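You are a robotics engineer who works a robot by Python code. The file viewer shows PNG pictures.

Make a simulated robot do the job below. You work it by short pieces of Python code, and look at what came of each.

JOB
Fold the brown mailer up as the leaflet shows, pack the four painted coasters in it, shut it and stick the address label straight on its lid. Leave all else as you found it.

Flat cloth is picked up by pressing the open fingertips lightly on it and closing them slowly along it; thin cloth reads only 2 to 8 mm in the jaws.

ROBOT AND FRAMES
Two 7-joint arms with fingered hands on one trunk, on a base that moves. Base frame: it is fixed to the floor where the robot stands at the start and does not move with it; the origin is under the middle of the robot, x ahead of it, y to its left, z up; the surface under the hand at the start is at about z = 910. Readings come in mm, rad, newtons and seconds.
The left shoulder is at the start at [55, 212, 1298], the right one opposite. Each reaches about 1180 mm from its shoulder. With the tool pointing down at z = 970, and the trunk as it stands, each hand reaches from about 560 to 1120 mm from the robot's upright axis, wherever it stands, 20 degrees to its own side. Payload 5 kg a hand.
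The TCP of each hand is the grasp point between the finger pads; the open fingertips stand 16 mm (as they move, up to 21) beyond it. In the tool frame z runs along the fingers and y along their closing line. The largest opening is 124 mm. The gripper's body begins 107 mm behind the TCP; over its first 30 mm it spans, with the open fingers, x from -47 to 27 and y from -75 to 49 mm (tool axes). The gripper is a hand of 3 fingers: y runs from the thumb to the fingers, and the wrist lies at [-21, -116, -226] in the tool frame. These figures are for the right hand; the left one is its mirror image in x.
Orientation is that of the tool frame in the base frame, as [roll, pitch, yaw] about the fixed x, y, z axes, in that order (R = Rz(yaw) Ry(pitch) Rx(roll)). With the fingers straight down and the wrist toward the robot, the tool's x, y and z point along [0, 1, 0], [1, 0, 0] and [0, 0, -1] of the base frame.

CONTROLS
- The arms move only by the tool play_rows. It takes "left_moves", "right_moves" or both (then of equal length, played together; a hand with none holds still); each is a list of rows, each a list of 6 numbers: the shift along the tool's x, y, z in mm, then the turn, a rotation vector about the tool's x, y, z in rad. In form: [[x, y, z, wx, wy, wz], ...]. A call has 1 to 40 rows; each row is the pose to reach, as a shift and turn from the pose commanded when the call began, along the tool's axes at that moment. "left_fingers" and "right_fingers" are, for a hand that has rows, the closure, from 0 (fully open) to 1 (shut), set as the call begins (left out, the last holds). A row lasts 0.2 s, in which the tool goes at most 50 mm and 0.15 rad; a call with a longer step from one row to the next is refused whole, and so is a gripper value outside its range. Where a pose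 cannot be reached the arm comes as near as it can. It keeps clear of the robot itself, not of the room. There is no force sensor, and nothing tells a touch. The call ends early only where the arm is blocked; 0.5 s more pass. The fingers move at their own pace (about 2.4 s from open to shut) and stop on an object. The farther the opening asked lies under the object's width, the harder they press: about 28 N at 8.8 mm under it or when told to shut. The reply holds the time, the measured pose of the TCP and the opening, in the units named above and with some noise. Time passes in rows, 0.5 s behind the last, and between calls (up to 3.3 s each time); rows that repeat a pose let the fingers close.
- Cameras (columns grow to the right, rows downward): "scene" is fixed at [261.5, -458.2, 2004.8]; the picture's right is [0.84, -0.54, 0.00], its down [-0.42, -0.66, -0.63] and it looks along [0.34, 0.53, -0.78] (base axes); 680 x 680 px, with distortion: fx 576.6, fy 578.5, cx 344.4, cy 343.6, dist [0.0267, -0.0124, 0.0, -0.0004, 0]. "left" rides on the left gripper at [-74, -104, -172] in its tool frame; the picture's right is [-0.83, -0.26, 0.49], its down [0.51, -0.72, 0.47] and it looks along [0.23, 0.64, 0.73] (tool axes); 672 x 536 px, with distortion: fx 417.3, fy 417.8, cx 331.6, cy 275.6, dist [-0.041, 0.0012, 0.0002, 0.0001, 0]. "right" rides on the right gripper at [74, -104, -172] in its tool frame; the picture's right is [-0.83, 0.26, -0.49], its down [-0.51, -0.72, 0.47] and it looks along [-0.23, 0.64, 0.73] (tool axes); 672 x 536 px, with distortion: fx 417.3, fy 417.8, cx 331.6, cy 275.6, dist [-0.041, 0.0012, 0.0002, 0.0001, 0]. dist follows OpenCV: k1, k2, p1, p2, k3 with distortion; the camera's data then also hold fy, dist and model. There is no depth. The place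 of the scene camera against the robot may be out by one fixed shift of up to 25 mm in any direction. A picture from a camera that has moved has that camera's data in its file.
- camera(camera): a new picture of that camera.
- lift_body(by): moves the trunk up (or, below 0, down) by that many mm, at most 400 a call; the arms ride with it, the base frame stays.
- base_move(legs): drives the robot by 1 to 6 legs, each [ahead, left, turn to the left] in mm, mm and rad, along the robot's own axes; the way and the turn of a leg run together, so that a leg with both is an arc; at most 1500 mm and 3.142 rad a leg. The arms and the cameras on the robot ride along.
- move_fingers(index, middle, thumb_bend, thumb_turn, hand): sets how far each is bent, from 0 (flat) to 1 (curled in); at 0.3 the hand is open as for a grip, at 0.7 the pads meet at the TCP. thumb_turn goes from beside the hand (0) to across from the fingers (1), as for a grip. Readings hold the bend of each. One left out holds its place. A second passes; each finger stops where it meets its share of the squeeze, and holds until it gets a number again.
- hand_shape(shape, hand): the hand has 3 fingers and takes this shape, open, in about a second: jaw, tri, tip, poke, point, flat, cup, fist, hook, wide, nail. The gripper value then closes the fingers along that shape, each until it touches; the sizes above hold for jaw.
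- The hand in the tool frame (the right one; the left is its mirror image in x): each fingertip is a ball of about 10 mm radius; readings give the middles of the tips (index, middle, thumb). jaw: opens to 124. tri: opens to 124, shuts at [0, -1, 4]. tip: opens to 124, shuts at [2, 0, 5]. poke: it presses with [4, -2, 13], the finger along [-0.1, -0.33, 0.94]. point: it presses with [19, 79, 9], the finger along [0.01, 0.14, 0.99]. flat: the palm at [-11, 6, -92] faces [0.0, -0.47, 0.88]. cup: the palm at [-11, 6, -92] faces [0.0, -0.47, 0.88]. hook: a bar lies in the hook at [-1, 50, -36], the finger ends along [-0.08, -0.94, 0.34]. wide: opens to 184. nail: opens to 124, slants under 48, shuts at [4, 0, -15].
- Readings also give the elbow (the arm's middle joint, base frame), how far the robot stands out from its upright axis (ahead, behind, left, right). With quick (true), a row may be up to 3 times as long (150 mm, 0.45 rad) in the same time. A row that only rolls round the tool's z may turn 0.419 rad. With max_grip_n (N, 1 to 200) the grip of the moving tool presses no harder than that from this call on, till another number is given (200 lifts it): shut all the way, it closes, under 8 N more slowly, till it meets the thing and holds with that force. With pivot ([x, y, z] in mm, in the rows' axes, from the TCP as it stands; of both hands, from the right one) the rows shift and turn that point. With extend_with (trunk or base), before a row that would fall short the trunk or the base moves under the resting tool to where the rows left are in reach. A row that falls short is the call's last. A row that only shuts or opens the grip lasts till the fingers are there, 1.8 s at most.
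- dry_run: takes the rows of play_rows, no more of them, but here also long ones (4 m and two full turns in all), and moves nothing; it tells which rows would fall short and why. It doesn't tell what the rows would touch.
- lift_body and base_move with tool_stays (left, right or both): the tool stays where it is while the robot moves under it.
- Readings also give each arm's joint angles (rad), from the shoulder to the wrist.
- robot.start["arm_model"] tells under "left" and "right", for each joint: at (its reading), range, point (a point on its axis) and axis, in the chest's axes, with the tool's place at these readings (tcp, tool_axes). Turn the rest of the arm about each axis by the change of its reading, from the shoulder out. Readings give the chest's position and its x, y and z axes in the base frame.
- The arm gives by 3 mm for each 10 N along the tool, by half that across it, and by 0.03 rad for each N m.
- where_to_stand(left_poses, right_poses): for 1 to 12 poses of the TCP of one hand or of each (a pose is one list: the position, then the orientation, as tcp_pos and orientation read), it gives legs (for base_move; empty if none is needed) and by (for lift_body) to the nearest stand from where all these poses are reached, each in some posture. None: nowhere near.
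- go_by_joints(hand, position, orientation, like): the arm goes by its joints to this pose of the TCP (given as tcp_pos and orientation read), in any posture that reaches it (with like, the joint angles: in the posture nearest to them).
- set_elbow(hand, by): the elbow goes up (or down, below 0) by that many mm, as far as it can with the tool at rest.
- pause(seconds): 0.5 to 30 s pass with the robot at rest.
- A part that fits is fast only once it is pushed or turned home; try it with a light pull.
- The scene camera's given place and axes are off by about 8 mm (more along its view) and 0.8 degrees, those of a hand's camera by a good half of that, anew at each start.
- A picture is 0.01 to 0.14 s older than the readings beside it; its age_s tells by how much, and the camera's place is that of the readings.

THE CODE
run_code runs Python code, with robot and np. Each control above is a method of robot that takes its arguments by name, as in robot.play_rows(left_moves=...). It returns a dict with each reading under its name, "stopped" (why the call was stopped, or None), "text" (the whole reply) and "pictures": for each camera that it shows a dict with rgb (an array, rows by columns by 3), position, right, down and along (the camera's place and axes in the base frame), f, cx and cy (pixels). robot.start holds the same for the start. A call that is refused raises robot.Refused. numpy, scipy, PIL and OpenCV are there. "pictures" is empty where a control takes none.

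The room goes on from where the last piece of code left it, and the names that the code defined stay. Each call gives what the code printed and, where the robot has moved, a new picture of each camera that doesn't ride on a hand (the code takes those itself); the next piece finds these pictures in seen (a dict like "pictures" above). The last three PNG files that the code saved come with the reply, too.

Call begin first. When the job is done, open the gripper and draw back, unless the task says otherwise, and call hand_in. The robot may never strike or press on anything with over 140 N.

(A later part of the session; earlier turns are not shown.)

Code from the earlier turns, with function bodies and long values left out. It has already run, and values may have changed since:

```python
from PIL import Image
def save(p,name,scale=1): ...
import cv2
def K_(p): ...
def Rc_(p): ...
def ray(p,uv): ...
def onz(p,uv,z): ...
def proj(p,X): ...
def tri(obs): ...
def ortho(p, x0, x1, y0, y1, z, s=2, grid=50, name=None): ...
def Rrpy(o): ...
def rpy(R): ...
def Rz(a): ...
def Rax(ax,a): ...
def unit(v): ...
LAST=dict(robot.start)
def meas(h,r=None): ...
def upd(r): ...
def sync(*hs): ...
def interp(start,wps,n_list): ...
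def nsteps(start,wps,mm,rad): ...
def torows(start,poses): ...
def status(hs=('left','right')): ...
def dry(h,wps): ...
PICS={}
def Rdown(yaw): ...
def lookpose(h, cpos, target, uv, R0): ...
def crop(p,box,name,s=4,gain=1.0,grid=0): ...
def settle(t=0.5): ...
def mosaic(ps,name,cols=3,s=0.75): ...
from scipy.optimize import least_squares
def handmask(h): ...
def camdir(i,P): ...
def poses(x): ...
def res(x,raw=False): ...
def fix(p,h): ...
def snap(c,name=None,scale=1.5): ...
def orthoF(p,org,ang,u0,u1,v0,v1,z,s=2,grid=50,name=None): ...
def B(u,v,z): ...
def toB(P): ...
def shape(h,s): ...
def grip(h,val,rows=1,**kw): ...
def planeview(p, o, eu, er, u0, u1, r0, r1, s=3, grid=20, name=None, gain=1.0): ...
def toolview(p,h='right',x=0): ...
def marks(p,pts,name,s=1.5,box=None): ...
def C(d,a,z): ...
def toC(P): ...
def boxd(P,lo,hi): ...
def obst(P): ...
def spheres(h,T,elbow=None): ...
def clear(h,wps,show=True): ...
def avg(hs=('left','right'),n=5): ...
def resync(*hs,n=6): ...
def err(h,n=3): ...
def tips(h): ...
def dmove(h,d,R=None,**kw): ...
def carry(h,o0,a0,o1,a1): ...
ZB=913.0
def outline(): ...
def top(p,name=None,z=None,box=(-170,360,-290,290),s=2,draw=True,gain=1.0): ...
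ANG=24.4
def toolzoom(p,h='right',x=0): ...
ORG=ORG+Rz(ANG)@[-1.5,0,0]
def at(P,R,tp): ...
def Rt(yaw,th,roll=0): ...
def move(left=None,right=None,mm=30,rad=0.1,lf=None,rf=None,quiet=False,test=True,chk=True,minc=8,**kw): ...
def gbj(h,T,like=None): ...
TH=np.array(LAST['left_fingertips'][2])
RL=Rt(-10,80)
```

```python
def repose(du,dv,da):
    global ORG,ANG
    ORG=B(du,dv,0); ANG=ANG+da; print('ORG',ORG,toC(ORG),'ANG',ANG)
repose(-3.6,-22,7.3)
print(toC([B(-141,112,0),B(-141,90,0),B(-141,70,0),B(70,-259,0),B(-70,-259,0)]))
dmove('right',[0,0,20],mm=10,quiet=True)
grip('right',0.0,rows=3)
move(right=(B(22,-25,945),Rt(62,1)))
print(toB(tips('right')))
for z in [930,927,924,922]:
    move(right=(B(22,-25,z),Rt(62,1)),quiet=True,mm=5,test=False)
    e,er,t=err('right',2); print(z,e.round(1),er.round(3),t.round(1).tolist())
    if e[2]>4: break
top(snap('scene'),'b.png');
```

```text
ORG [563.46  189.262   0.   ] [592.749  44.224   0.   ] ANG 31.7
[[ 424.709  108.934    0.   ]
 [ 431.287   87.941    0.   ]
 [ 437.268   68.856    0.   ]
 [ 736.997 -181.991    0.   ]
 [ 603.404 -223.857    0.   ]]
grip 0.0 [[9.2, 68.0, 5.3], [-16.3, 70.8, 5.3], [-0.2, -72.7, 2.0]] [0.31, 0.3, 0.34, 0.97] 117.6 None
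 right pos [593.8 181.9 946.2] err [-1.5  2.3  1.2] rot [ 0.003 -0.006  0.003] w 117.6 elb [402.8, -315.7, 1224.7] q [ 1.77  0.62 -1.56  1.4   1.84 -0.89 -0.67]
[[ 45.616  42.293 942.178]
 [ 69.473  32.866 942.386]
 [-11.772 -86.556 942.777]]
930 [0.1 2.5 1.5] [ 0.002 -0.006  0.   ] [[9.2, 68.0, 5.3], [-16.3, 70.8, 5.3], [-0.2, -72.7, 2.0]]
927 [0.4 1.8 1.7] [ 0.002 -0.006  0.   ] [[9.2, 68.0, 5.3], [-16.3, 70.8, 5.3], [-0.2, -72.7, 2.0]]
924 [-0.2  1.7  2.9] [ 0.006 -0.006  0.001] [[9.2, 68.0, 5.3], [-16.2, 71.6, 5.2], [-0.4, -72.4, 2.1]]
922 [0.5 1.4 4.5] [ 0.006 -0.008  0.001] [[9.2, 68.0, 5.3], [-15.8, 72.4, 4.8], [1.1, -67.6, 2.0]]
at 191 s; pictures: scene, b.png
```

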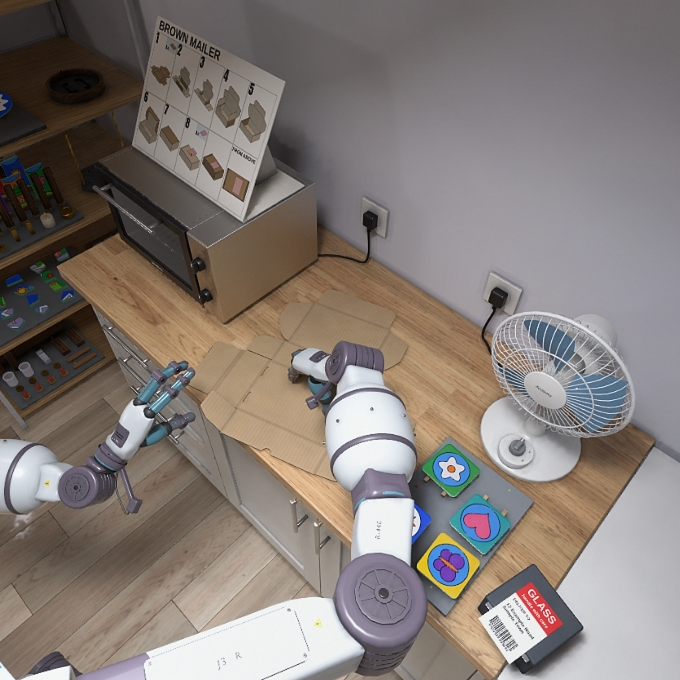

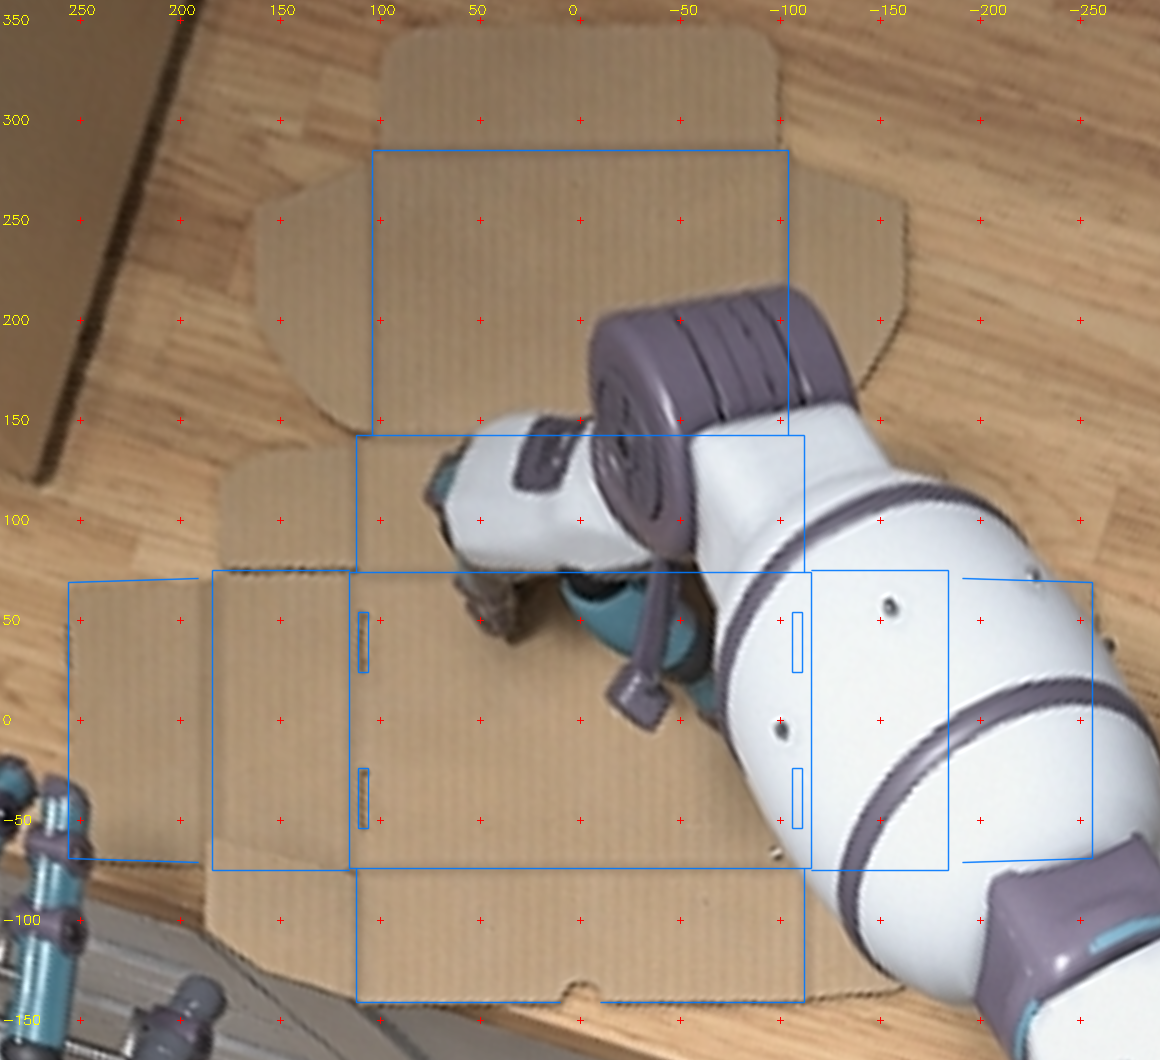

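```python
TH=np.array(LAST['left_fingertips'][2]); print(TH)
ZH=912.0
def fw(phi,v,rho=56,n=11.5):
    a=np.radians(phi); return B(-74-rho*np.cos(a)-n*np.sin(a),v,ZH+rho*np.sin(a)-n*np.cos(a))
RL=Rt(-15,80)
move(left=[at(B(-175,98,893),RL,TH)],mm=10,quiet=True)
move(left=[at(B(-136,98,893),RL,TH)],mm=10)
print(toC(tips('left')[2]))
move(left=[at(B(-136,98,918),RL,TH),at(fw(27,98),RL,TH),at(fw(40,90),RL,TH)],mm=4)
snap('left','a')
move(left=[at(fw(f,v),Rt(-15,th),TH) for f,v,th in [(50,85,78),(60,80,75),(70,75,72),(80,70,69),(91,70,66)]],mm=4)
snap('left','b'); snap('right','c');
```

```text
[  0.5 -72.3   2. ]
 left pos [407.5 203.6 967.4] err [ 1.  -0.1  2.9] rot [ 0.002 -0.005 -0.001] w 119.0 elb [-179.0, 432.7, 891.4] q [ 0.61  0.56 -1.    2.01 -1.59 -1.03  1.78]
[434.944  96.796 895.796]
 left pos [ 419.6  203.8 1010.4] err [-1.1  0.7 -0.3] rot [ 0.003  0.006 -0.004] w 116.2 elb [-158.9, 431.0, 892.1] q [ 0.64  0.55 -0.96  2.08 -1.48 -1.    1.67]
 left pos [ 481.5  213.2 1036.2] err [0.2 1.3 1.1] rot [0.003 0.002 0.002] w 115.6 elb [-100.2, 427.9, 900.1] q [ 0.77  0.48 -0.89  2.11 -0.97 -0.98  1.3 ]
at 207 s; pictures: scene, a.png, b.png, c.png
```

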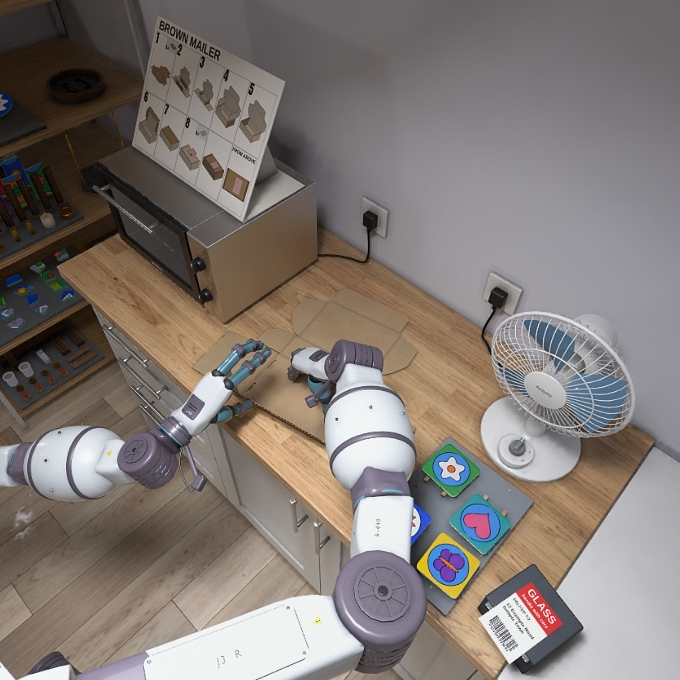

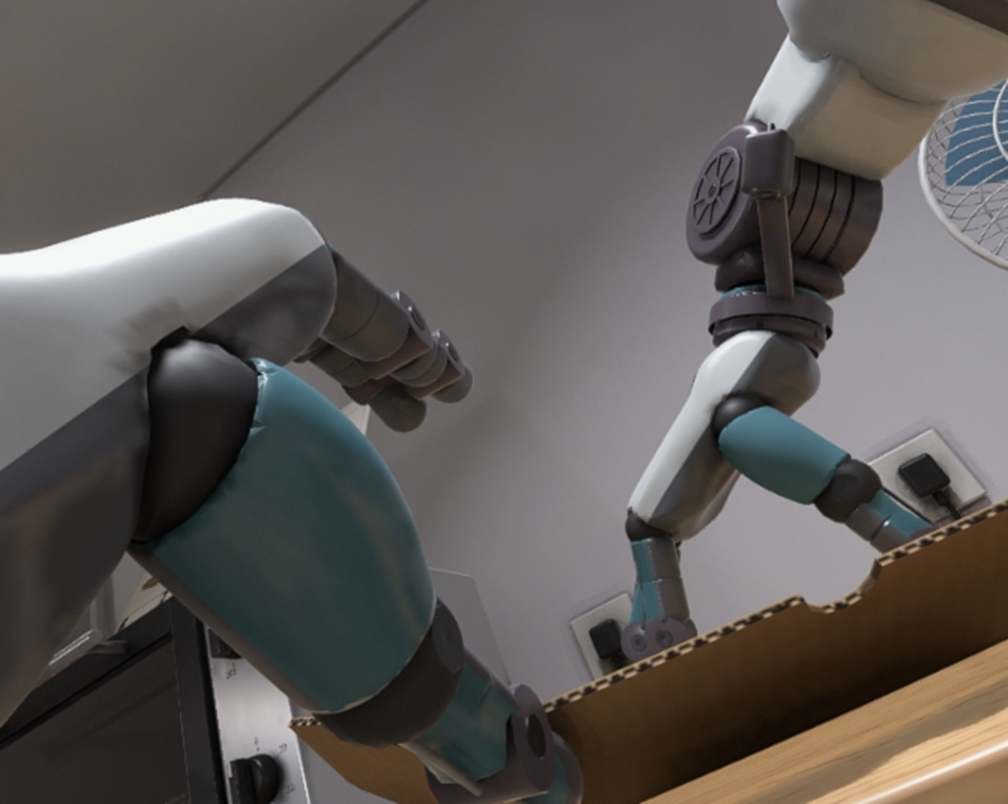

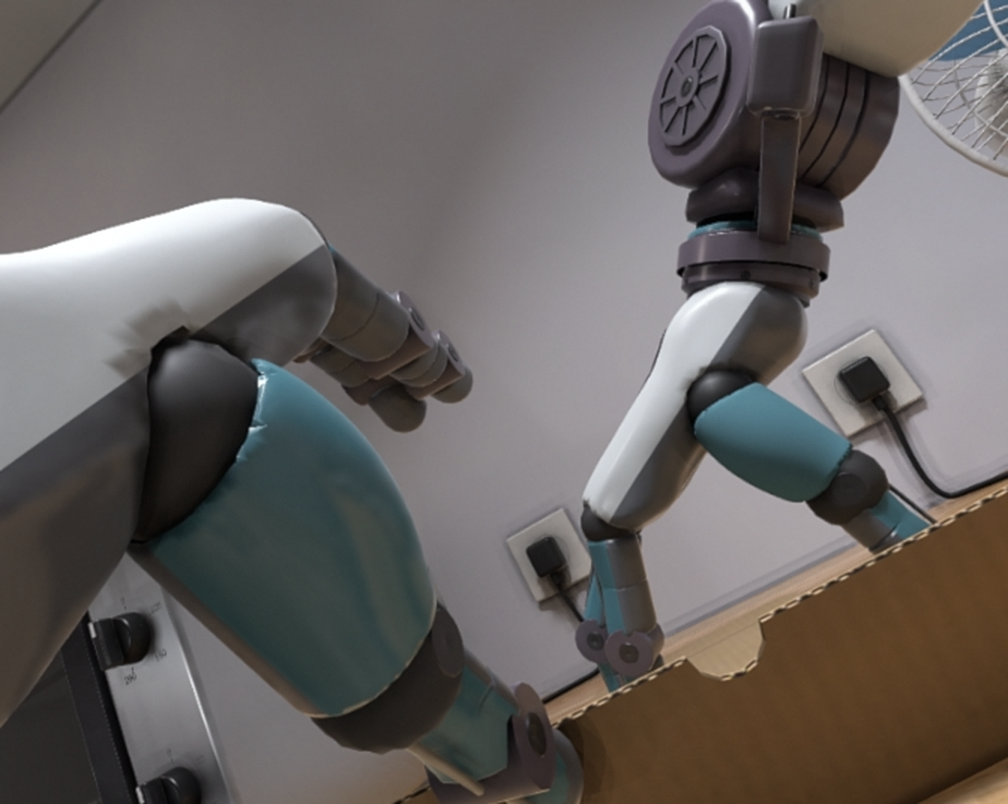

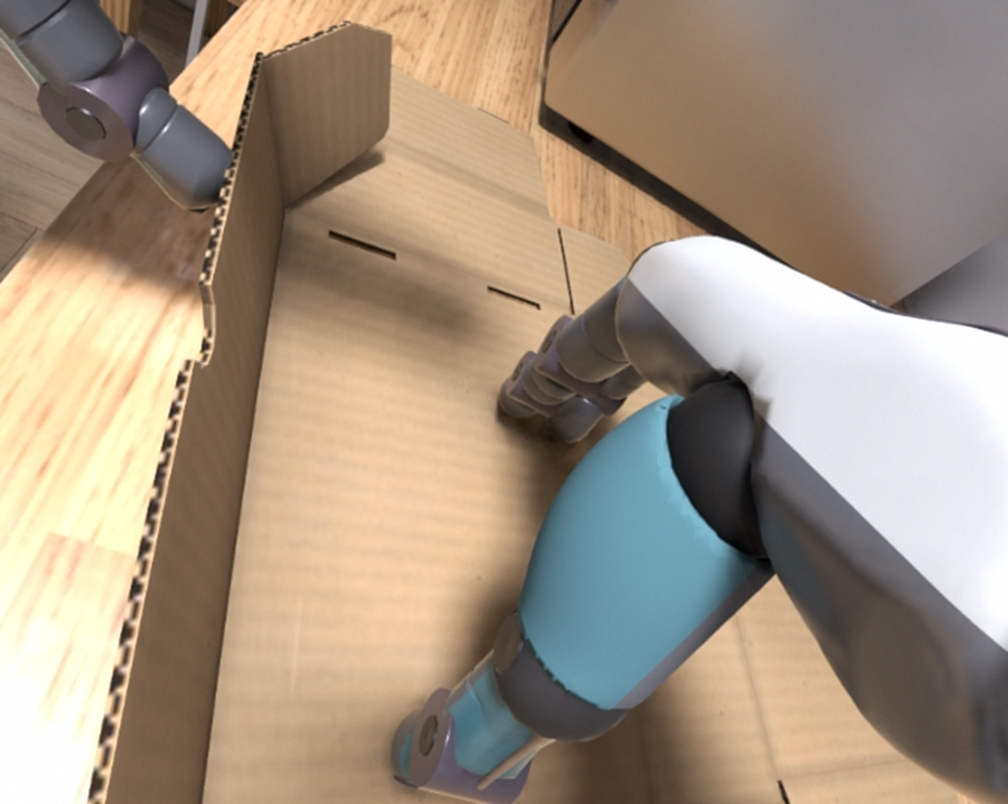

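```python
FOLD=dict(front=0,back=0,lid=0,tuck=0,dustL=0,dustR=0,earFL=0,earFR=0,earBL=0,earBR=0,sideL=0,sideR=0,brL=0,brR=0,inL=0,inR=0)
def Hinge(pt,ax,a):
    M=np.eye(4); R=Rax(ax,a) if a else np.eye(3); M[:3,:3]=R; M[:3,3]=np.array(pt,float)-R@np.array(pt,float); return M
def frames(F=None):
    F=F or FOLD; T={'base':np.eye(4)}
    T['front']=Hinge((-74,0,0),(0,1,0),F['front']); T['back']=Hinge((74,0,0),(0,-1,0),F['back'])
    T['lid']=T['back']@Hinge((142.5,0,0),(0,-1,0),F['lid']); T['tuck']=T['lid']@Hinge((285,0,0),(0,-1,0),F['tuck'])
    for s,n in ((1,'L'),(-1,'R')):
        T['dust'+n]=T['lid']@Hinge((0,s*104,0),(s,0,0),F['dust'+n])
        T['earF'+n]=T['front']@Hinge((0,s*112,0),(s,0,0),F['earF'+n]); T['earB'+n]=T['back']@Hinge((0,s*112,0),(s,0,0),F['earB'+n])
        T['side'+n]=Hinge((0,s*115.5,0),(s,0,0),F['side'+n]); T['br'+n]=T['side'+n]@Hinge((0,s*184,0),(s,0,0),F['br'+n]); T['in'+n]=T['br'+n]@Hinge((0,s*191,0),(s,0,0),F['in'+n])
    return T
POLY={'base':[(-74,-115.5),(-74,115.5),(74,115.5),(74,-115.5)],'front':[(-74,-112),(-141,-112),(-141,-10.5),(-131,-4),(-131,4),(-141,10.5),(-141,112),(-74,112)],
 'back':[(74,-112),(142.5,-112),(142.5,112),(74,112)],'lid':[(142.5,-104),(285,-104),(285,104),(142.5,104)],'tuck':[(285,-99.5),(330,-99.5),(342,-93),(348,-80),(348,80),(342,93),(330,99.5),(285,99.5)]}
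for s,n in ((1,'L'),(-1,'R')):
    POLY['dust'+n]=[(u,s*v) for u,v in [(144,104),(150,122),(170,142),(205,162),(258,163),(280,104)]]
    for q,m in ((-1,'F'),(1,'B')): POLY['ear'+m+n]=[(q*u,s*v) for u,v in [(77.5,112),(77.5,178),(82,182),(125,182),(137,158),(140,112)]]
    POLY['side'+n]=[(u,s*v) for u,v in [(-75,115.5),(-75,184),(75,184),(75,115.5)]]
    POLY['br'+n]=[(u,s*v) for u,v in [(-71,184),(-71,191),(71,191),(71,184)]]
    POLY['in'+n]=[(u,s*v) for u,v in [(-71,191),(-69,256),(69,256),(71,191)]]
def PP(name,u,v,n=0,F=None):
    return B(*( (frames(F)[name]@np.array([u,v,n,1.]))[:3]+[0,0,ZB]))
def wire(p,name=None,s=1.5,box=None,only=None,gain=1.0):
    box=box or (0,0,p['rgb'].shape[1],p['rgb'].shape[0]); im=crop(p,box,None,s,gain).copy(); T=frames()
    L=[(k,v) for k,v in POLY.items() if only is None or k in only or k=='base']+[('base',[(q*24,t*106),(q*54,t*106),(q*54,t*111),(q*24,t*111)]) for q in (1,-1) for t in (1,-1)]
    for k,pl in L:
        pl=np.array(pl+[pl[0]],float); pl=np.vstack([np.linspace(a,b,8) for a,b in zip(pl[:-1],pl[1:])])
        X=(np.c_[pl,np.zeros(len(pl)),np.ones(len(pl))]@T[k].T)[:,:3]; X=ORG+X@Rz(ANG).T+[0,0,ZB]
        c=(X-p['position'])@Rc_(p).T; ok=(c[:,2]>20)&(np.hypot(c[:,0],c[:,1])<1.5*c[:,2])
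        uv=(proj(p,X)-box[:2])*s
        for i in range(len(uv)-1):
            if ok[i] and ok[i+1]: cv2.line(im,tuple(np.round(uv[i]*8).astype(int).tolist()),tuple(np.round(uv[i+1]*8).astype(int).tolist()),(0,120,255),1,cv2.LINE_AA,3)
    if name: Image.fromarray(im).save(name)
    return im
def fit(obs,free,pose=True):
    # obs: (picture, pixel, panel, u, v)
    global ORG,ANG
    o0,a0,F0=ORG.copy(),ANG,dict(FOLD)
    def setx(x):
        global ORG,ANG
        if pose: ORG=o0+[x[0],x[1],0]; ANG=a0+x[2]
        for i,k in enumerate(free): FOLD[k]=F0[k]+x[3+i]
    def r(x):
        setx(x); return np.r_[np.concatenate([proj(p,PP(k,u,v))-np.array(px) for p,px,k,u,v in obs]),x*1e-3]
    s=least_squares(r,np.zeros(3+len(free))); rr=r(s.x)
    print('ORG',ORG,'C',toC(ORG),'ANG',round(ANG,2),{k:round(FOLD[k],1) for k in free},'res',rr[:2*len(obs)].round(1))
pb=PICS['c']
obs=[(pb,np.array(px)/1.5,k,u,v) for px,k,u,v in [((331,232),'base',-54,111),((396,258),'base',-24,106),((489,288),'base',24,111),((540,308),'base',54,106),((263,54),'front',-141,112),((194,361),'front',-141,-10.5),((391,36),'earFL',-125,182),((779,782),'base',74,-112)]]
FOLD['front']=85;FOLD['earFL']=45
fit(obs,['front','earFL'])
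wire(pb,'a.png')
dmove('left',Rz(ANG)@[-45,0,0],mm=6)
wire(snap('right','r1'),'b.png');
```

```text
ORG [586.781 212.674   0.   ] C [621.13  61.15   0.  ] ANG 30.04 {'front': np.float64(59.1), 'earFL': np.float64(46.9)} res [  9.4   2.7   8.7   2.7   5.4  -5.8   5.2  -4.7 -12.6  11.9  13.   15.5   3.3  -7.1 -55.6  -7.9]
 left pos [ 443.3  188.2 1036.8] err [ 0.9 -1.1  1.7] rot [ 0.005 -0.002  0.001] w 121.5 elb [-121.9, 424.2, 894.1] q [ 0.72  0.49 -0.93  2.18 -1.02 -1.03  1.28]
at 211 s; pictures: scene, a.png, r1.png, b.png
```

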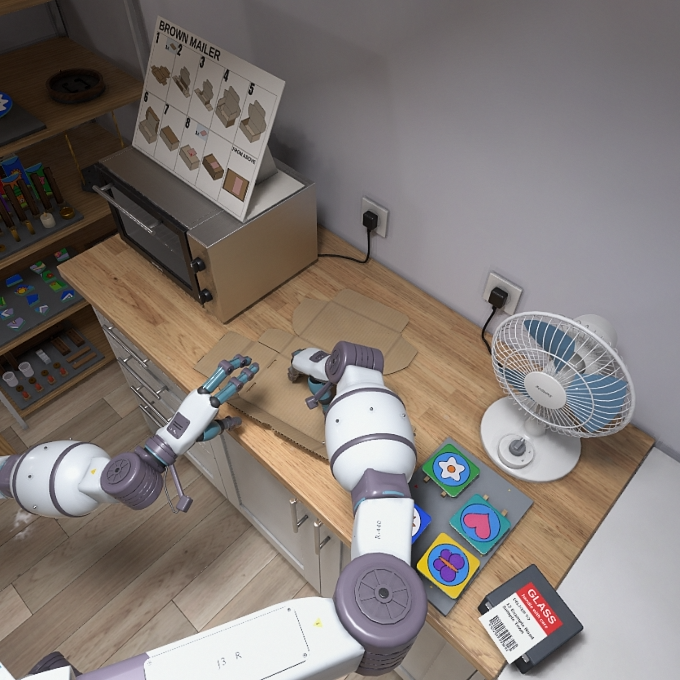

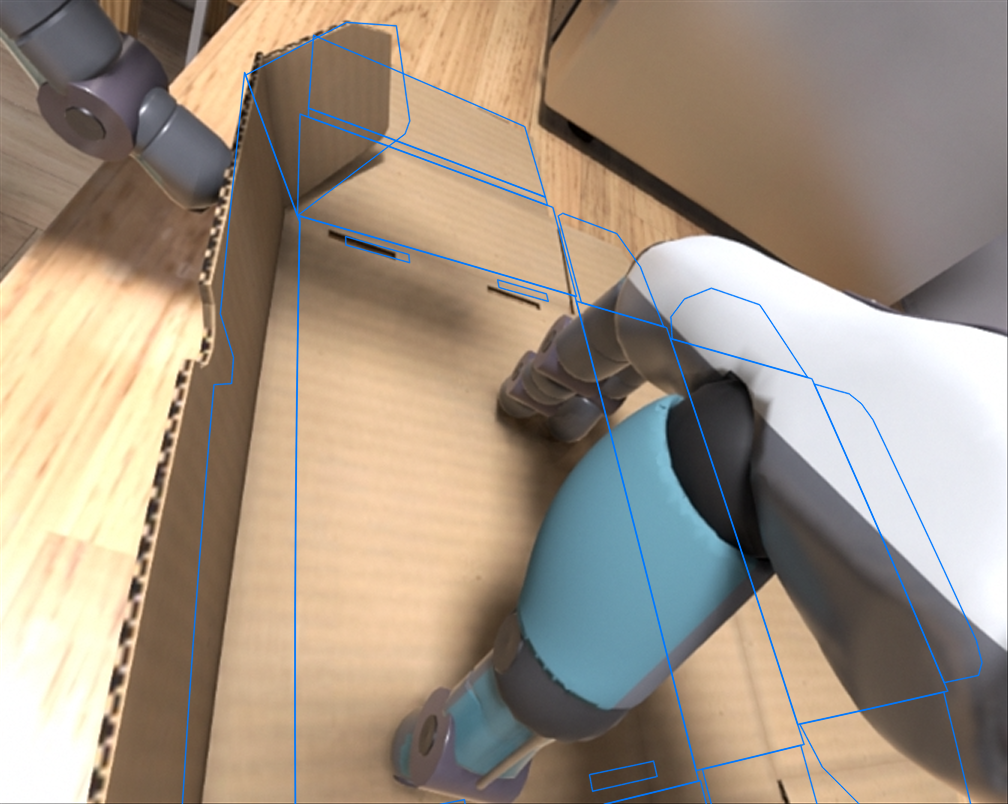

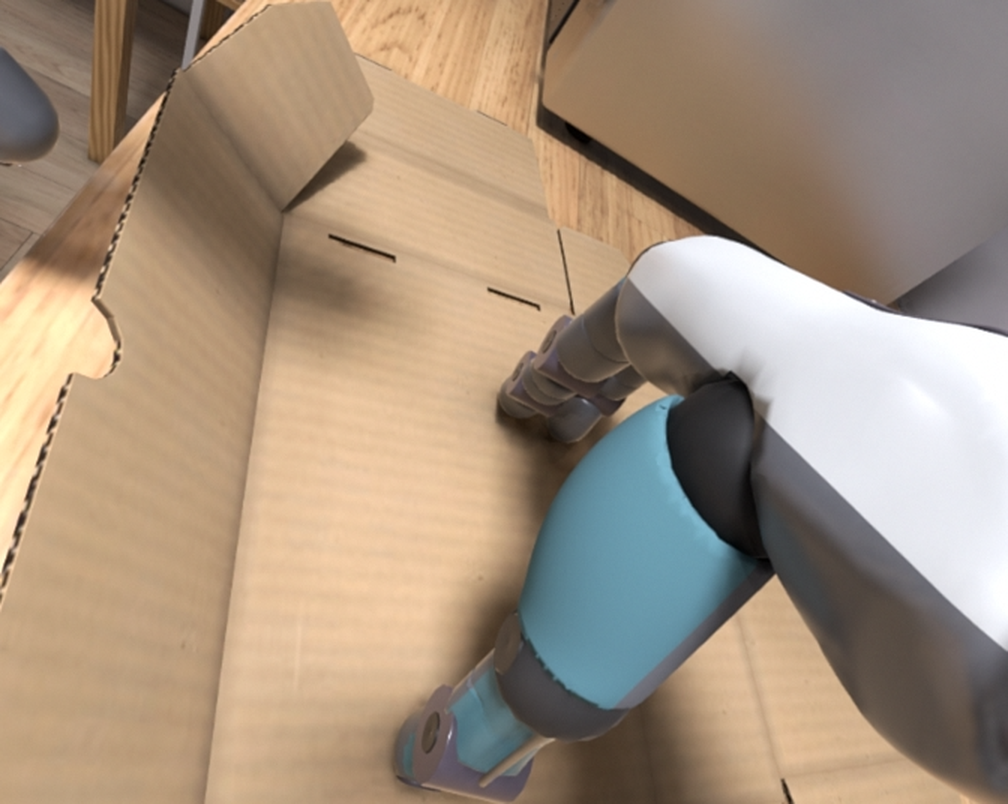

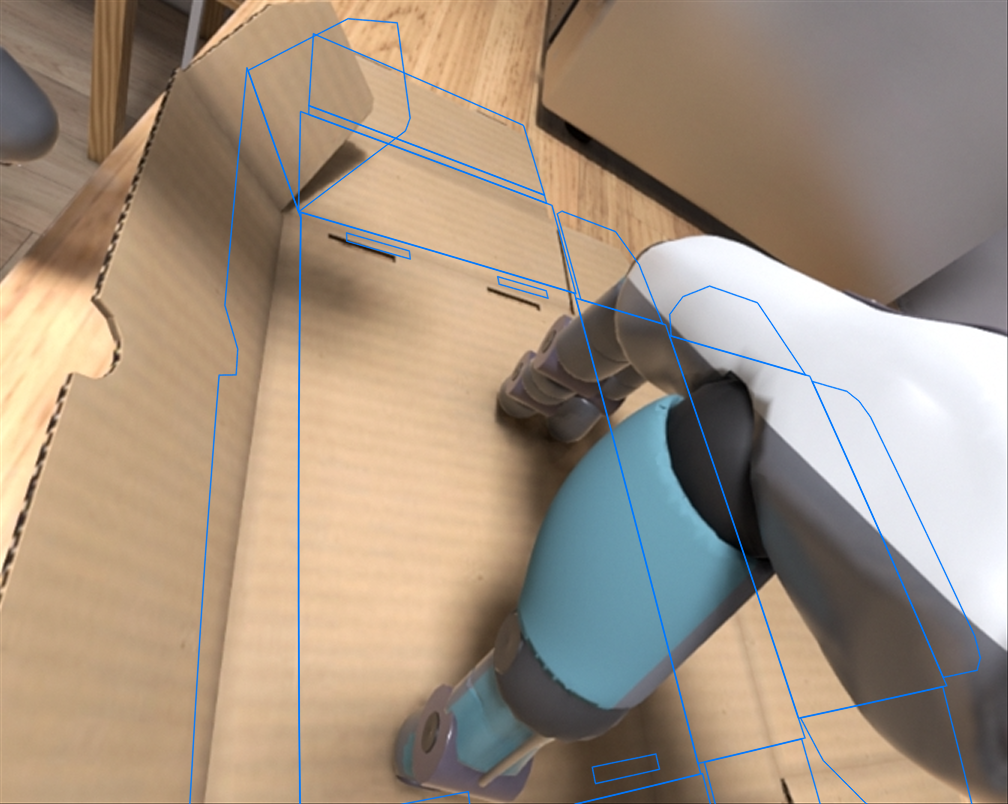

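```python
def ob(p,L,s=1.5,o=(0,0)): return [(p,np.array(px)/s+np.array(o),k,u,v) for px,k,u,v in L]
fit(ob(pb,[((331,232),'base',-54,111),((396,258),'base',-24,106),((489,288),'base',24,111),((540,308),'base',54,106),((263,54),'front',-141,112),((194,361),'front',-141,-10.5),((391,36),'earFL',-125,182),((779,782),'lid',144,-104)]),['front','earFL'])
p=PICS['r1']
fit(ob(p,[((330,235),'base',-54,111),((395,261),'base',-24,106),((489,289),'base',24,111),((540,309),'base',54,106),((180,69),'front',-141,112),((73,374),'front',-141,-10.5),((331,3),'earFL',-125,182),((782,780),'lid',144,-104)]),['front','earFL'])
wire(p,'a.png'); wire(snap('scene'),'b.png',s=3.5,box=(160,260,460,500)); print(toB(tips('right')))
```

```text
ORG [575.357 199.9     0.   ] C [606.905  51.594   0.   ] ANG 25.18 {'front': np.float64(70.0), 'earFL': np.float64(36.1)} res [-0.5  1.2 -0.7  4.1 -1.2  0.  -0.4  3.6  0.6  3.5 -0.5 -2.6  0.3 -0.6 -1.7 -3.2]
ORG [577.087 196.692   0.   ] C [607.789  48.058   0.   ] ANG 25.45 {'front': np.float64(45.8), 'earFL': np.float64(37.5)} res [-0.1  0.8 -0.1  3.6 -1.1  0.6 -0.2  4.  -0.3 -0.3  1.  -0.9  0.4 -4.5 -0.7 -1.1]
[[ 27.217  44.288 923.614]
 [ 52.038  38.191 923.38 ]
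 [-14.87  -84.952 922.343]]
at 213 s; pictures: a.png, b.png
```

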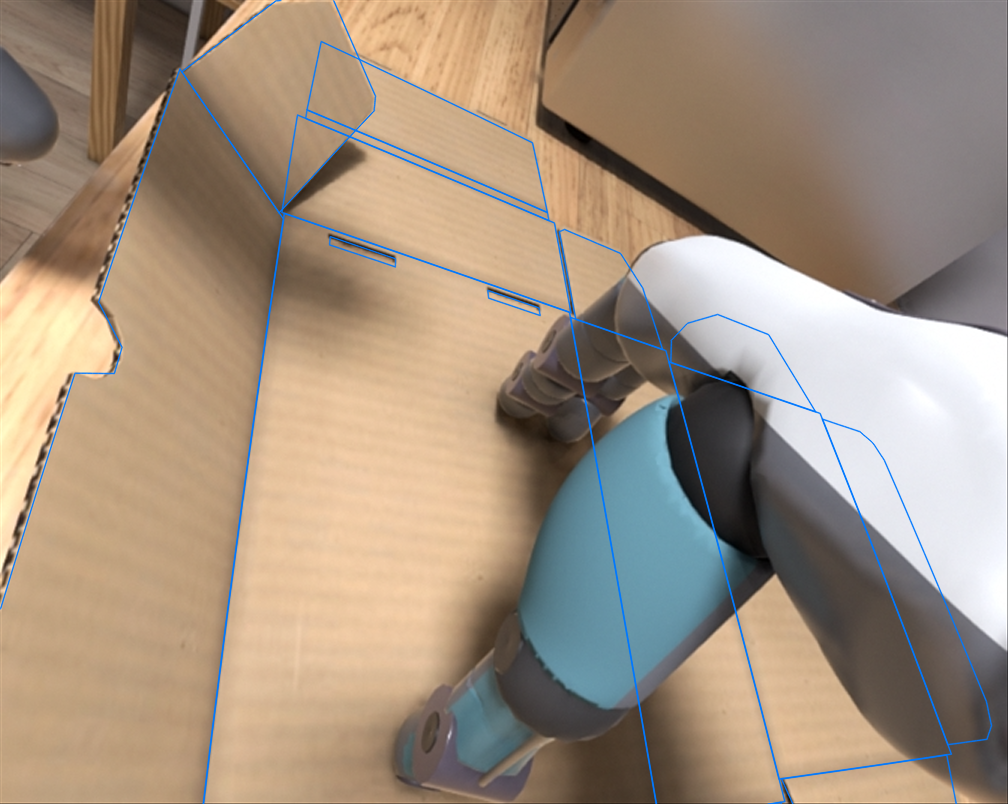

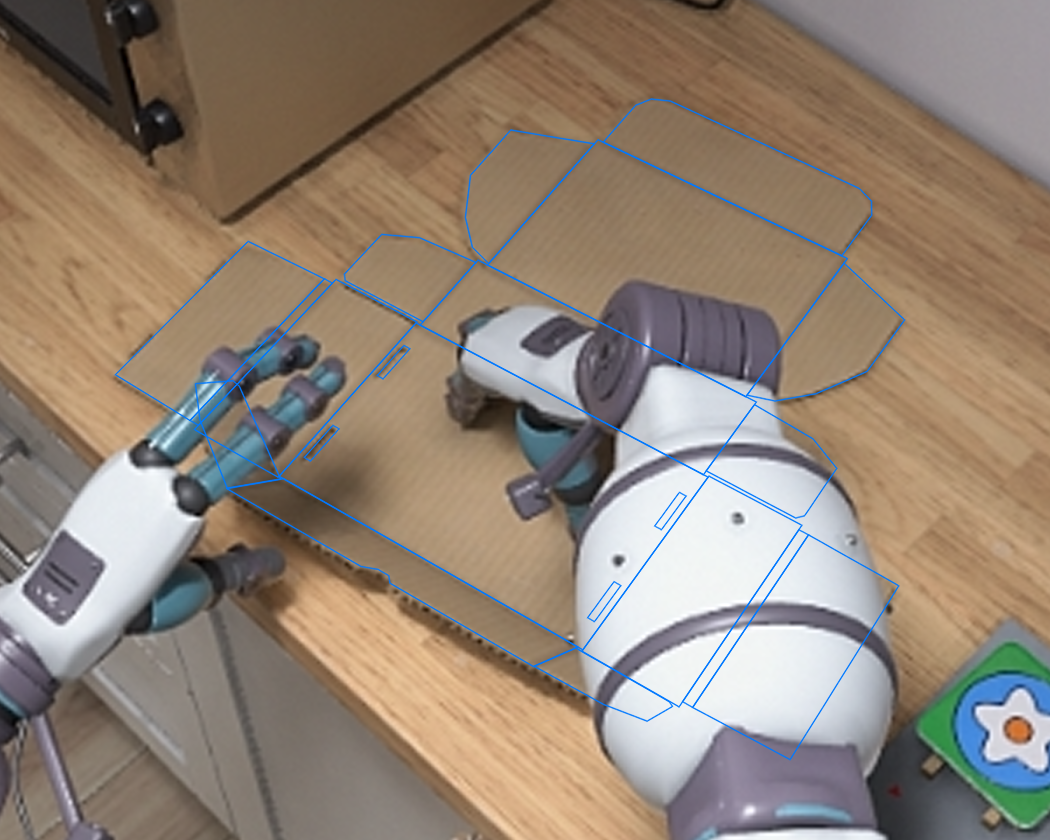

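```python
def press(h,P,R,zs,lim=5):
    for z in zs:
        move(**{h:(np.r_[P[:2],z],R)},quiet=True,mm=5,test=False,chk=False)
        e,er,t=err(h,2); print(z,e.round(1),er.round(3),t.round(1).tolist())
        if e[2]>lim: break
dmove('right',[0,0,20],mm=10,quiet=True)
move(right=(B(22,-5,942),Rt(64,0)))
dmove('left',Rz(ANG)@[-30,0,0],mm=15,quiet=True)
shape('left','poke'); settle(1.5); resync(n=4)
press('right',B(22,-5,0),Rt(64,0),[930,925,922,920])
PK=np.array(LAST['left_fingertips'][0]); print(PK,LAST['left_fingertips'])
W=[at(B(-185,28,945),Rt(-10,80),PK),at(fw(36,28),Rt(-10,80),PK)]
clear('left',W); move(left=W,mm=10)
snap('right','a');
```

```text
right pos [600.3 202.7 943.5] err [1.2 1.1 1.5] rot [ 0.001 -0.004 -0.004] w 121.0 elb [407.8, -297.8, 1229.8] q [ 1.79  0.58 -1.59  1.37  1.78 -0.86 -0.55]
poke [[-4.9, 3.3, 3.4], [13.4, -3.6, -52.0], [-18.8, -2.0, -43.0]] [0.7, 0.9, 1.0, 0.88] 0.1 None
resync left [ 1.  -0.1  1.5] [ 0.005 -0.002  0.002]
resync right [1.1 1.5 1. ] [ 0.001 -0.004 -0.003]
930 [-0.6  0.4  1. ] [ 0.001 -0.004 -0.004] [[9.6, 68.3, 4.8], [-15.7, 71.9, 5.3], [-0.1, -72.6, 2.6]]
925 [-0.5  1.   3.4] [ 0.01  -0.004 -0.003] [[9.6, 68.3, 4.8], [-14.9, 72.2, 5.2], [-0.1, -72.6, 2.6]]
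922 [-0.1  1.3  4.7] [ 0.018 -0.007 -0.004] [[9.6, 68.3, 4.8], [-15.3, 71.3, 4.0], [-0.1, -72.6, 2.6]]
920 [-0.7  0.8  6.5] [ 0.023 -0.011 -0.003] [[9.6, 68.3, 4.8], [-14.9, 71.3, 5.2], [0.5, -72.4, 2.2]]
[-5.2  0.9  3.4] [[-5.2, 0.9, 3.4], [13.8, -4.3, -56.8], [-7.7, -4.2, -49.7]]
clear left {'oven': (319, 5), 'leaf': (423, 5), 'fan': (489, 5), 'counter': (34, 6), 'mat': (250, 1), 'wall': (629, 5), 'other': 147}
 left pos [445.1 171.9 934.1] err [-1.4  0.  -1.2] rot [-0.003  0.006  0.002] w 0.1 elb [-140.1, 402.5, 877.7] q [ 0.65  0.47 -1.03  1.88 -1.62 -1.03  1.83]
at 234 s; pictures: scene, a.png
```

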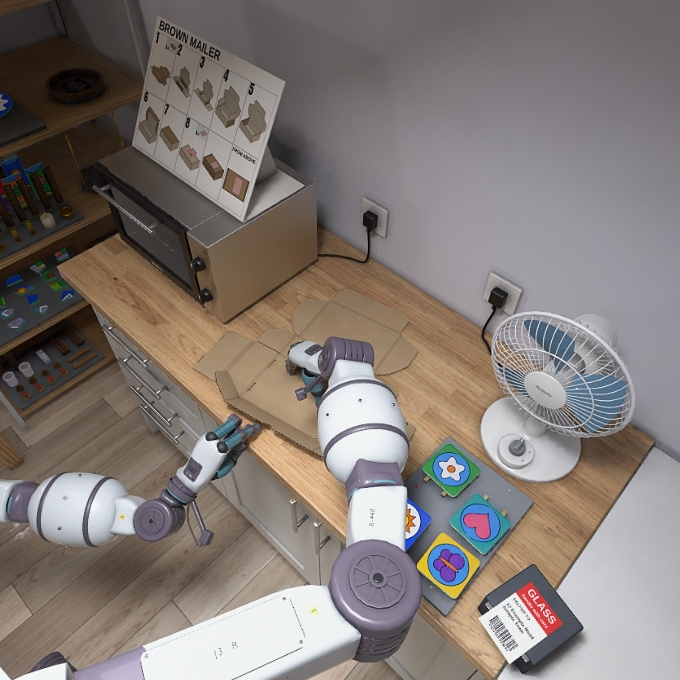

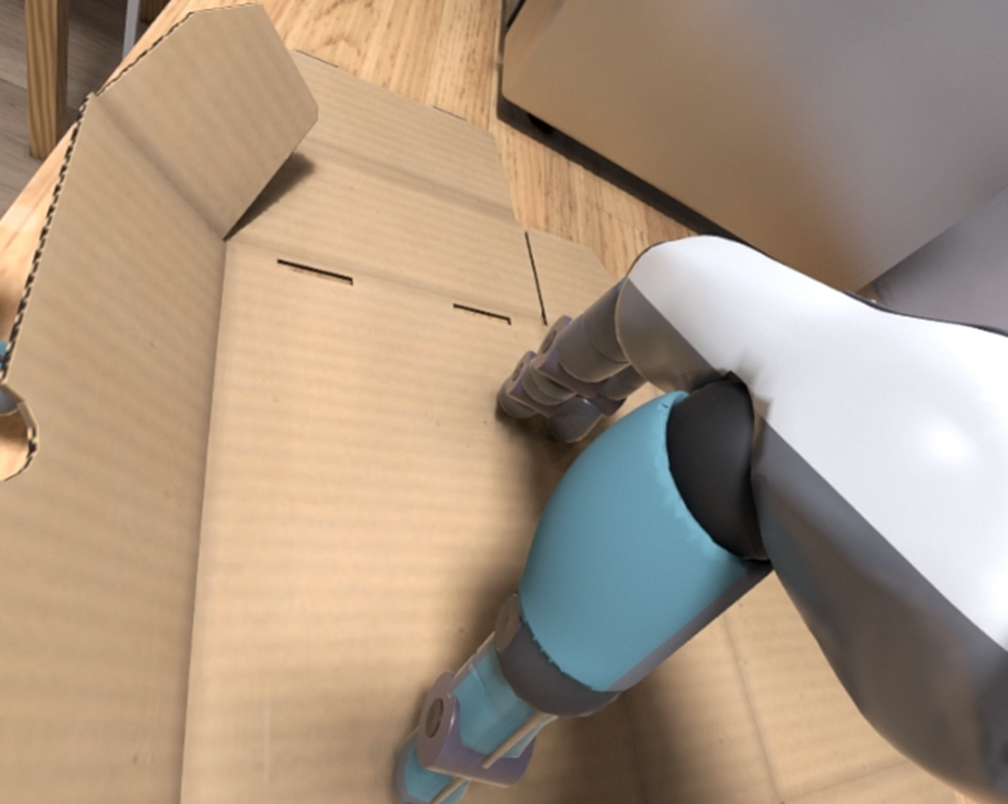

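```python
W=[at(fw(f,28),Rt(-10,th),PK) for f,th in [(46,80),(56,78),(66,74),(76,70),(86,66),(97,62)]]
clear('left',W); move(left=W,mm=4)
FOLD['front']=97
wire(snap('right'),'a.png'); status(['right'])
```

```text
clear left {'oven': (274, 5), 'leaf': (359, 5), 'fan': (430, 5), 'counter': (29, 6), 'mat': (237, 1), 'wall': (560, 5), 'other': 85}
 left pos [487.4 190.1 969.4] err [-2.  -2.2 -0.4] rot [-0.003  0.005 -0.006] w 0.1 elb [-106.0, 413.0, 888.8] q [ 0.73  0.45 -0.92  2.02 -1.   -0.95  1.36]
right pos [598.8 203.4 929.3] err [-0.3  1.8  9.3] rot [ 0.015 -0.009 -0.003] w 111.5 elb [401.9, -298.8, 1218.2] q [ 1.77  0.58 -1.59  1.37  1.78 -0.83 -0.57]
at 238 s; pictures: scene, a.png
```

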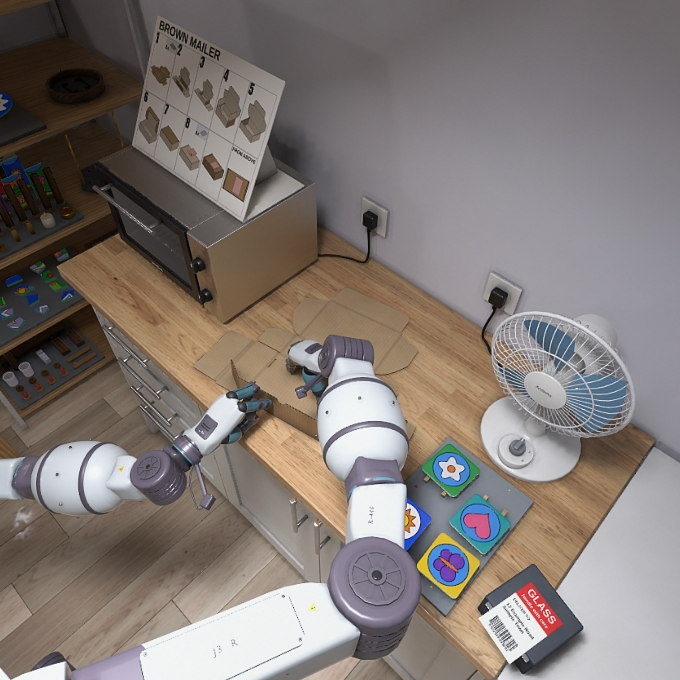

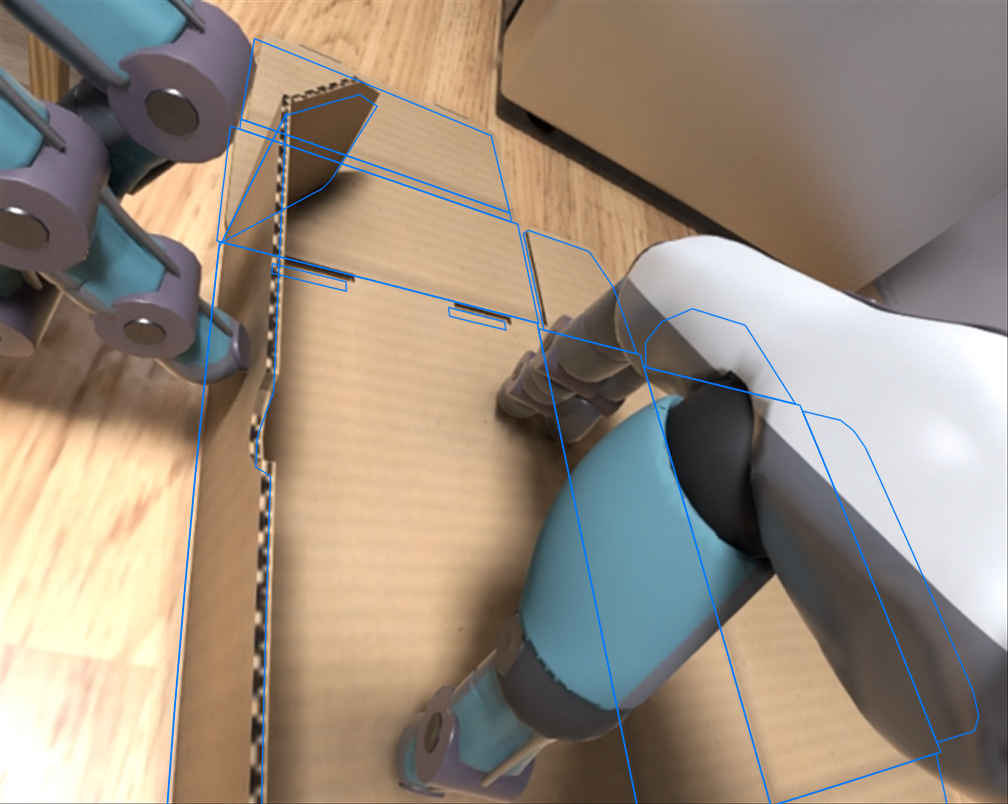

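```python
def FF(**k): F=dict(FOLD); F.update(k); return F
move(left=[at(fw(65,28),Rt(-10,62),PK),at(B(-130,60,1010),Rt(-10,45),PK)],mm=10,quiet=True)
FOLD['front']=73
wire(snap('right'),'a.png')
Re=Rt(-15,15)
def earp(name,a,rho=48,d=52,n=11,**k):
    q=-1 if name[3]=='F' else 1; s=1 if name[4]=='L' else -1
    return PP(name,q*(74+rho),s*(112+d),n,FF(**{name:a},**k))
p0=earp('earFL',52)
print(toB(p0))
move(left=[at(p0+[0,0,50],Re,PK),at(p0,Re,PK)],mm=12)
wire(snap('right'),'b.png');
```

```text
[-42.371 135.346 972.863]
 left pos [477.4 305.7 973.9] err [-0.6  0.2 -2. ] rot [-0.007  0.004 -0.004] w 0.1 elb [-43.5, 512.2, 989.6] q [ 1.03  0.61 -0.73  2.04  0.35 -1.34  0.73]
at 247 s; pictures: scene, a.png, b.png
```

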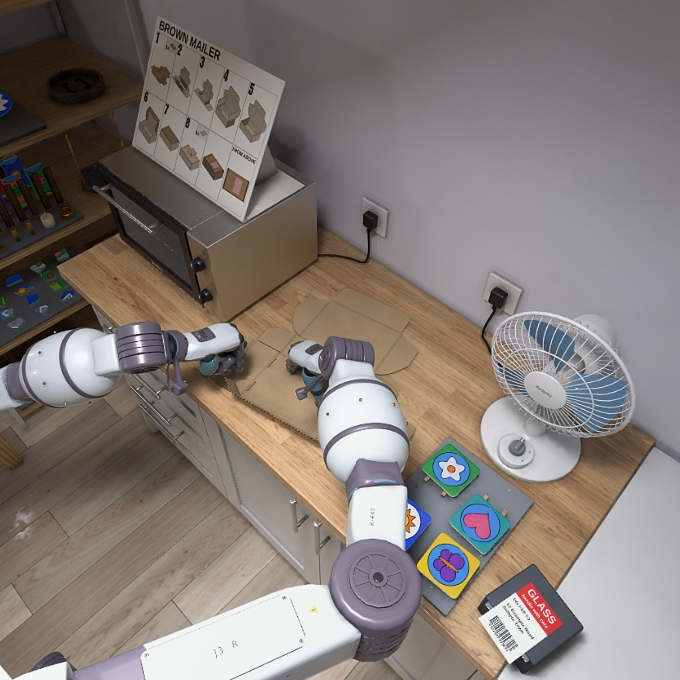

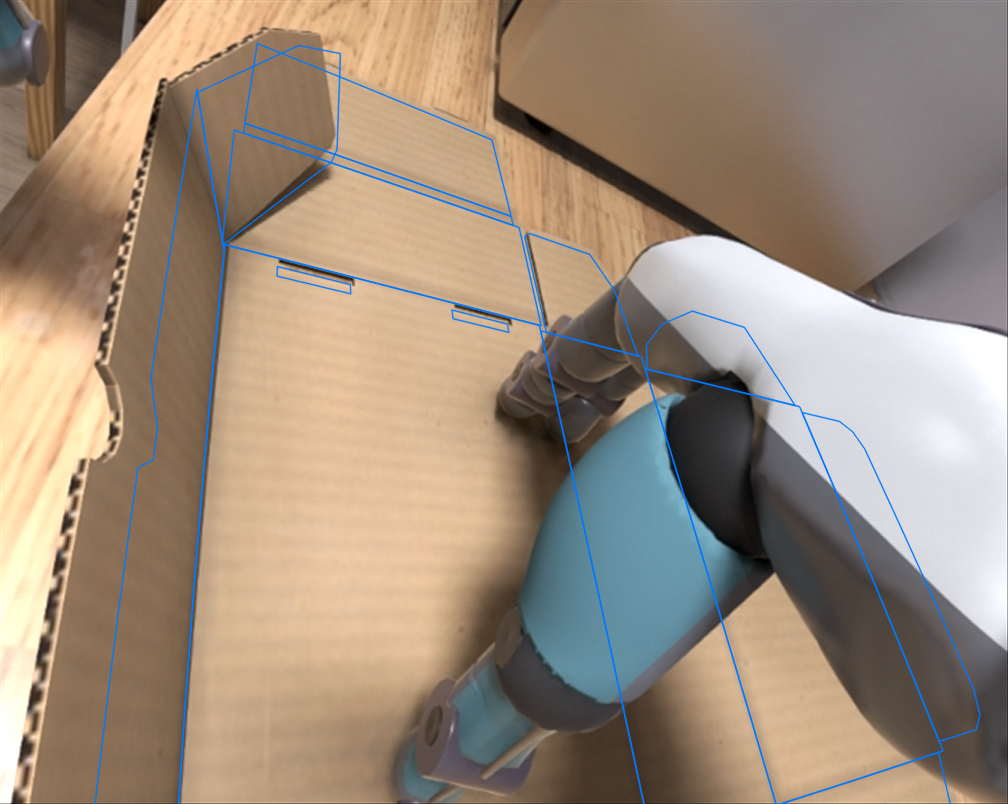

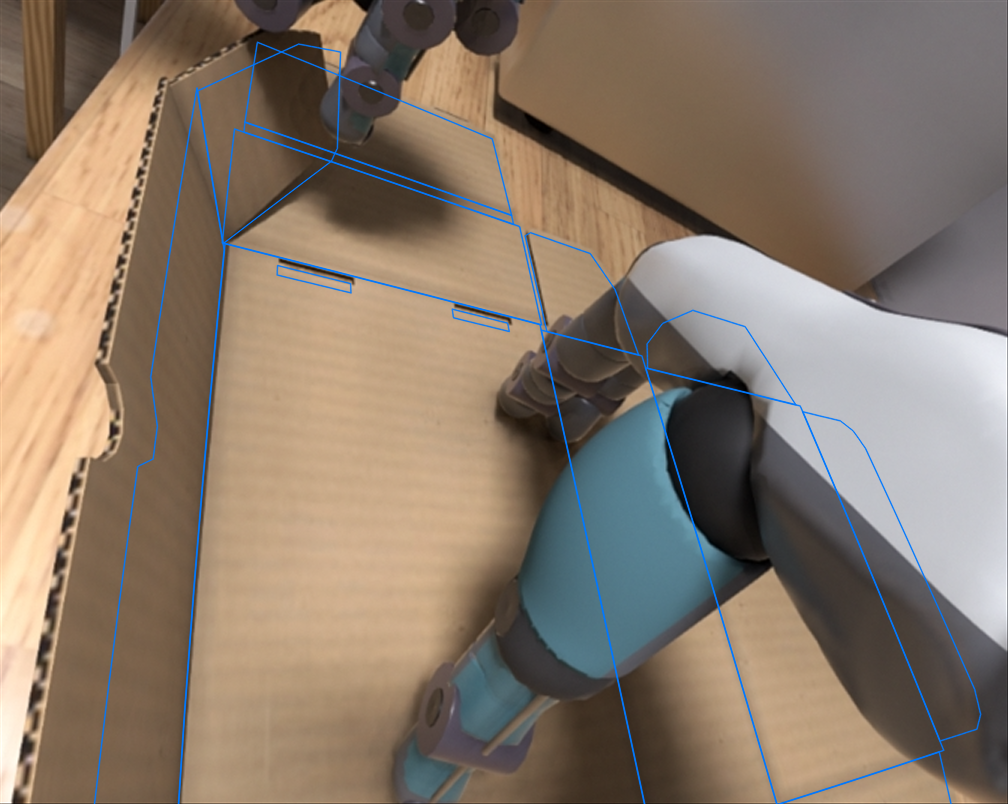

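```python
print(LAST['right_fingertips'],LAST['right_bend']); status(['right'])
FOLD['front']=64
W=[at(earp('earFL',a,front=f),Re,PK) for a,f in [(40,64),(30,63),(20,62),(10,61),(0,60),(-8,59)]]
clear('left',W); move(left=W,mm=4)
FOLD['earFL']=-8; FOLD['front']=59
wire(snap('right'),'a.png'); wire(snap('scene'),'c.png',s=5,box=(170,320,350,480))
move(left=[at(earp('earFL',25,front=62),Re,PK),at(earp('earFL',40,front=62)+[0,0,40],Re,PK)],mm=6)
FOLD['earFL']=20; FOLD['front']=64
wire(snap('right'),'b.png');
```

```text
[[9.6, 68.3, 4.8], [-16.0, 72.4, 4.7], [-0.1, -72.8, 1.9]] [0.31, 0.3, 0.16, 0.97]
right pos [599.  203.3 926.7] err [-0.1  1.7  6.7] rot [ 0.021 -0.008 -0.004] w 119.5 elb [403.8, -297.9, 1219.1] q [ 1.76  0.59 -1.59  1.37  1.78 -0.82 -0.57]
clear left {'oven': (129, 5), 'leaf': (213, 5), 'fan': (468, 5), 'counter': (105, 6), 'mat': (383, 1), 'wall': (477, 5), 'other': 109}
 left pos [416.6 309.4 959. ] err [-0.6 -0.  -0.1] rot [-0.006  0.004 -0.002] w 0.1 elb [-99.5, 527.0, 985.8] q [ 0.92  0.7  -0.7   2.17  0.34 -1.34  0.77]
 left pos [ 457.3  305.9 1017.9] err [-1.1 -0.7 -0.2] rot [-0.004  0.005 -0.004] w 0.1 elb [-39.7, 520.1, 1002.8] q [ 1.06  0.63 -0.69  2.11  0.41 -1.42  0.73]
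at 255 s; pictures: scene, a.png, c.png, b.png
```

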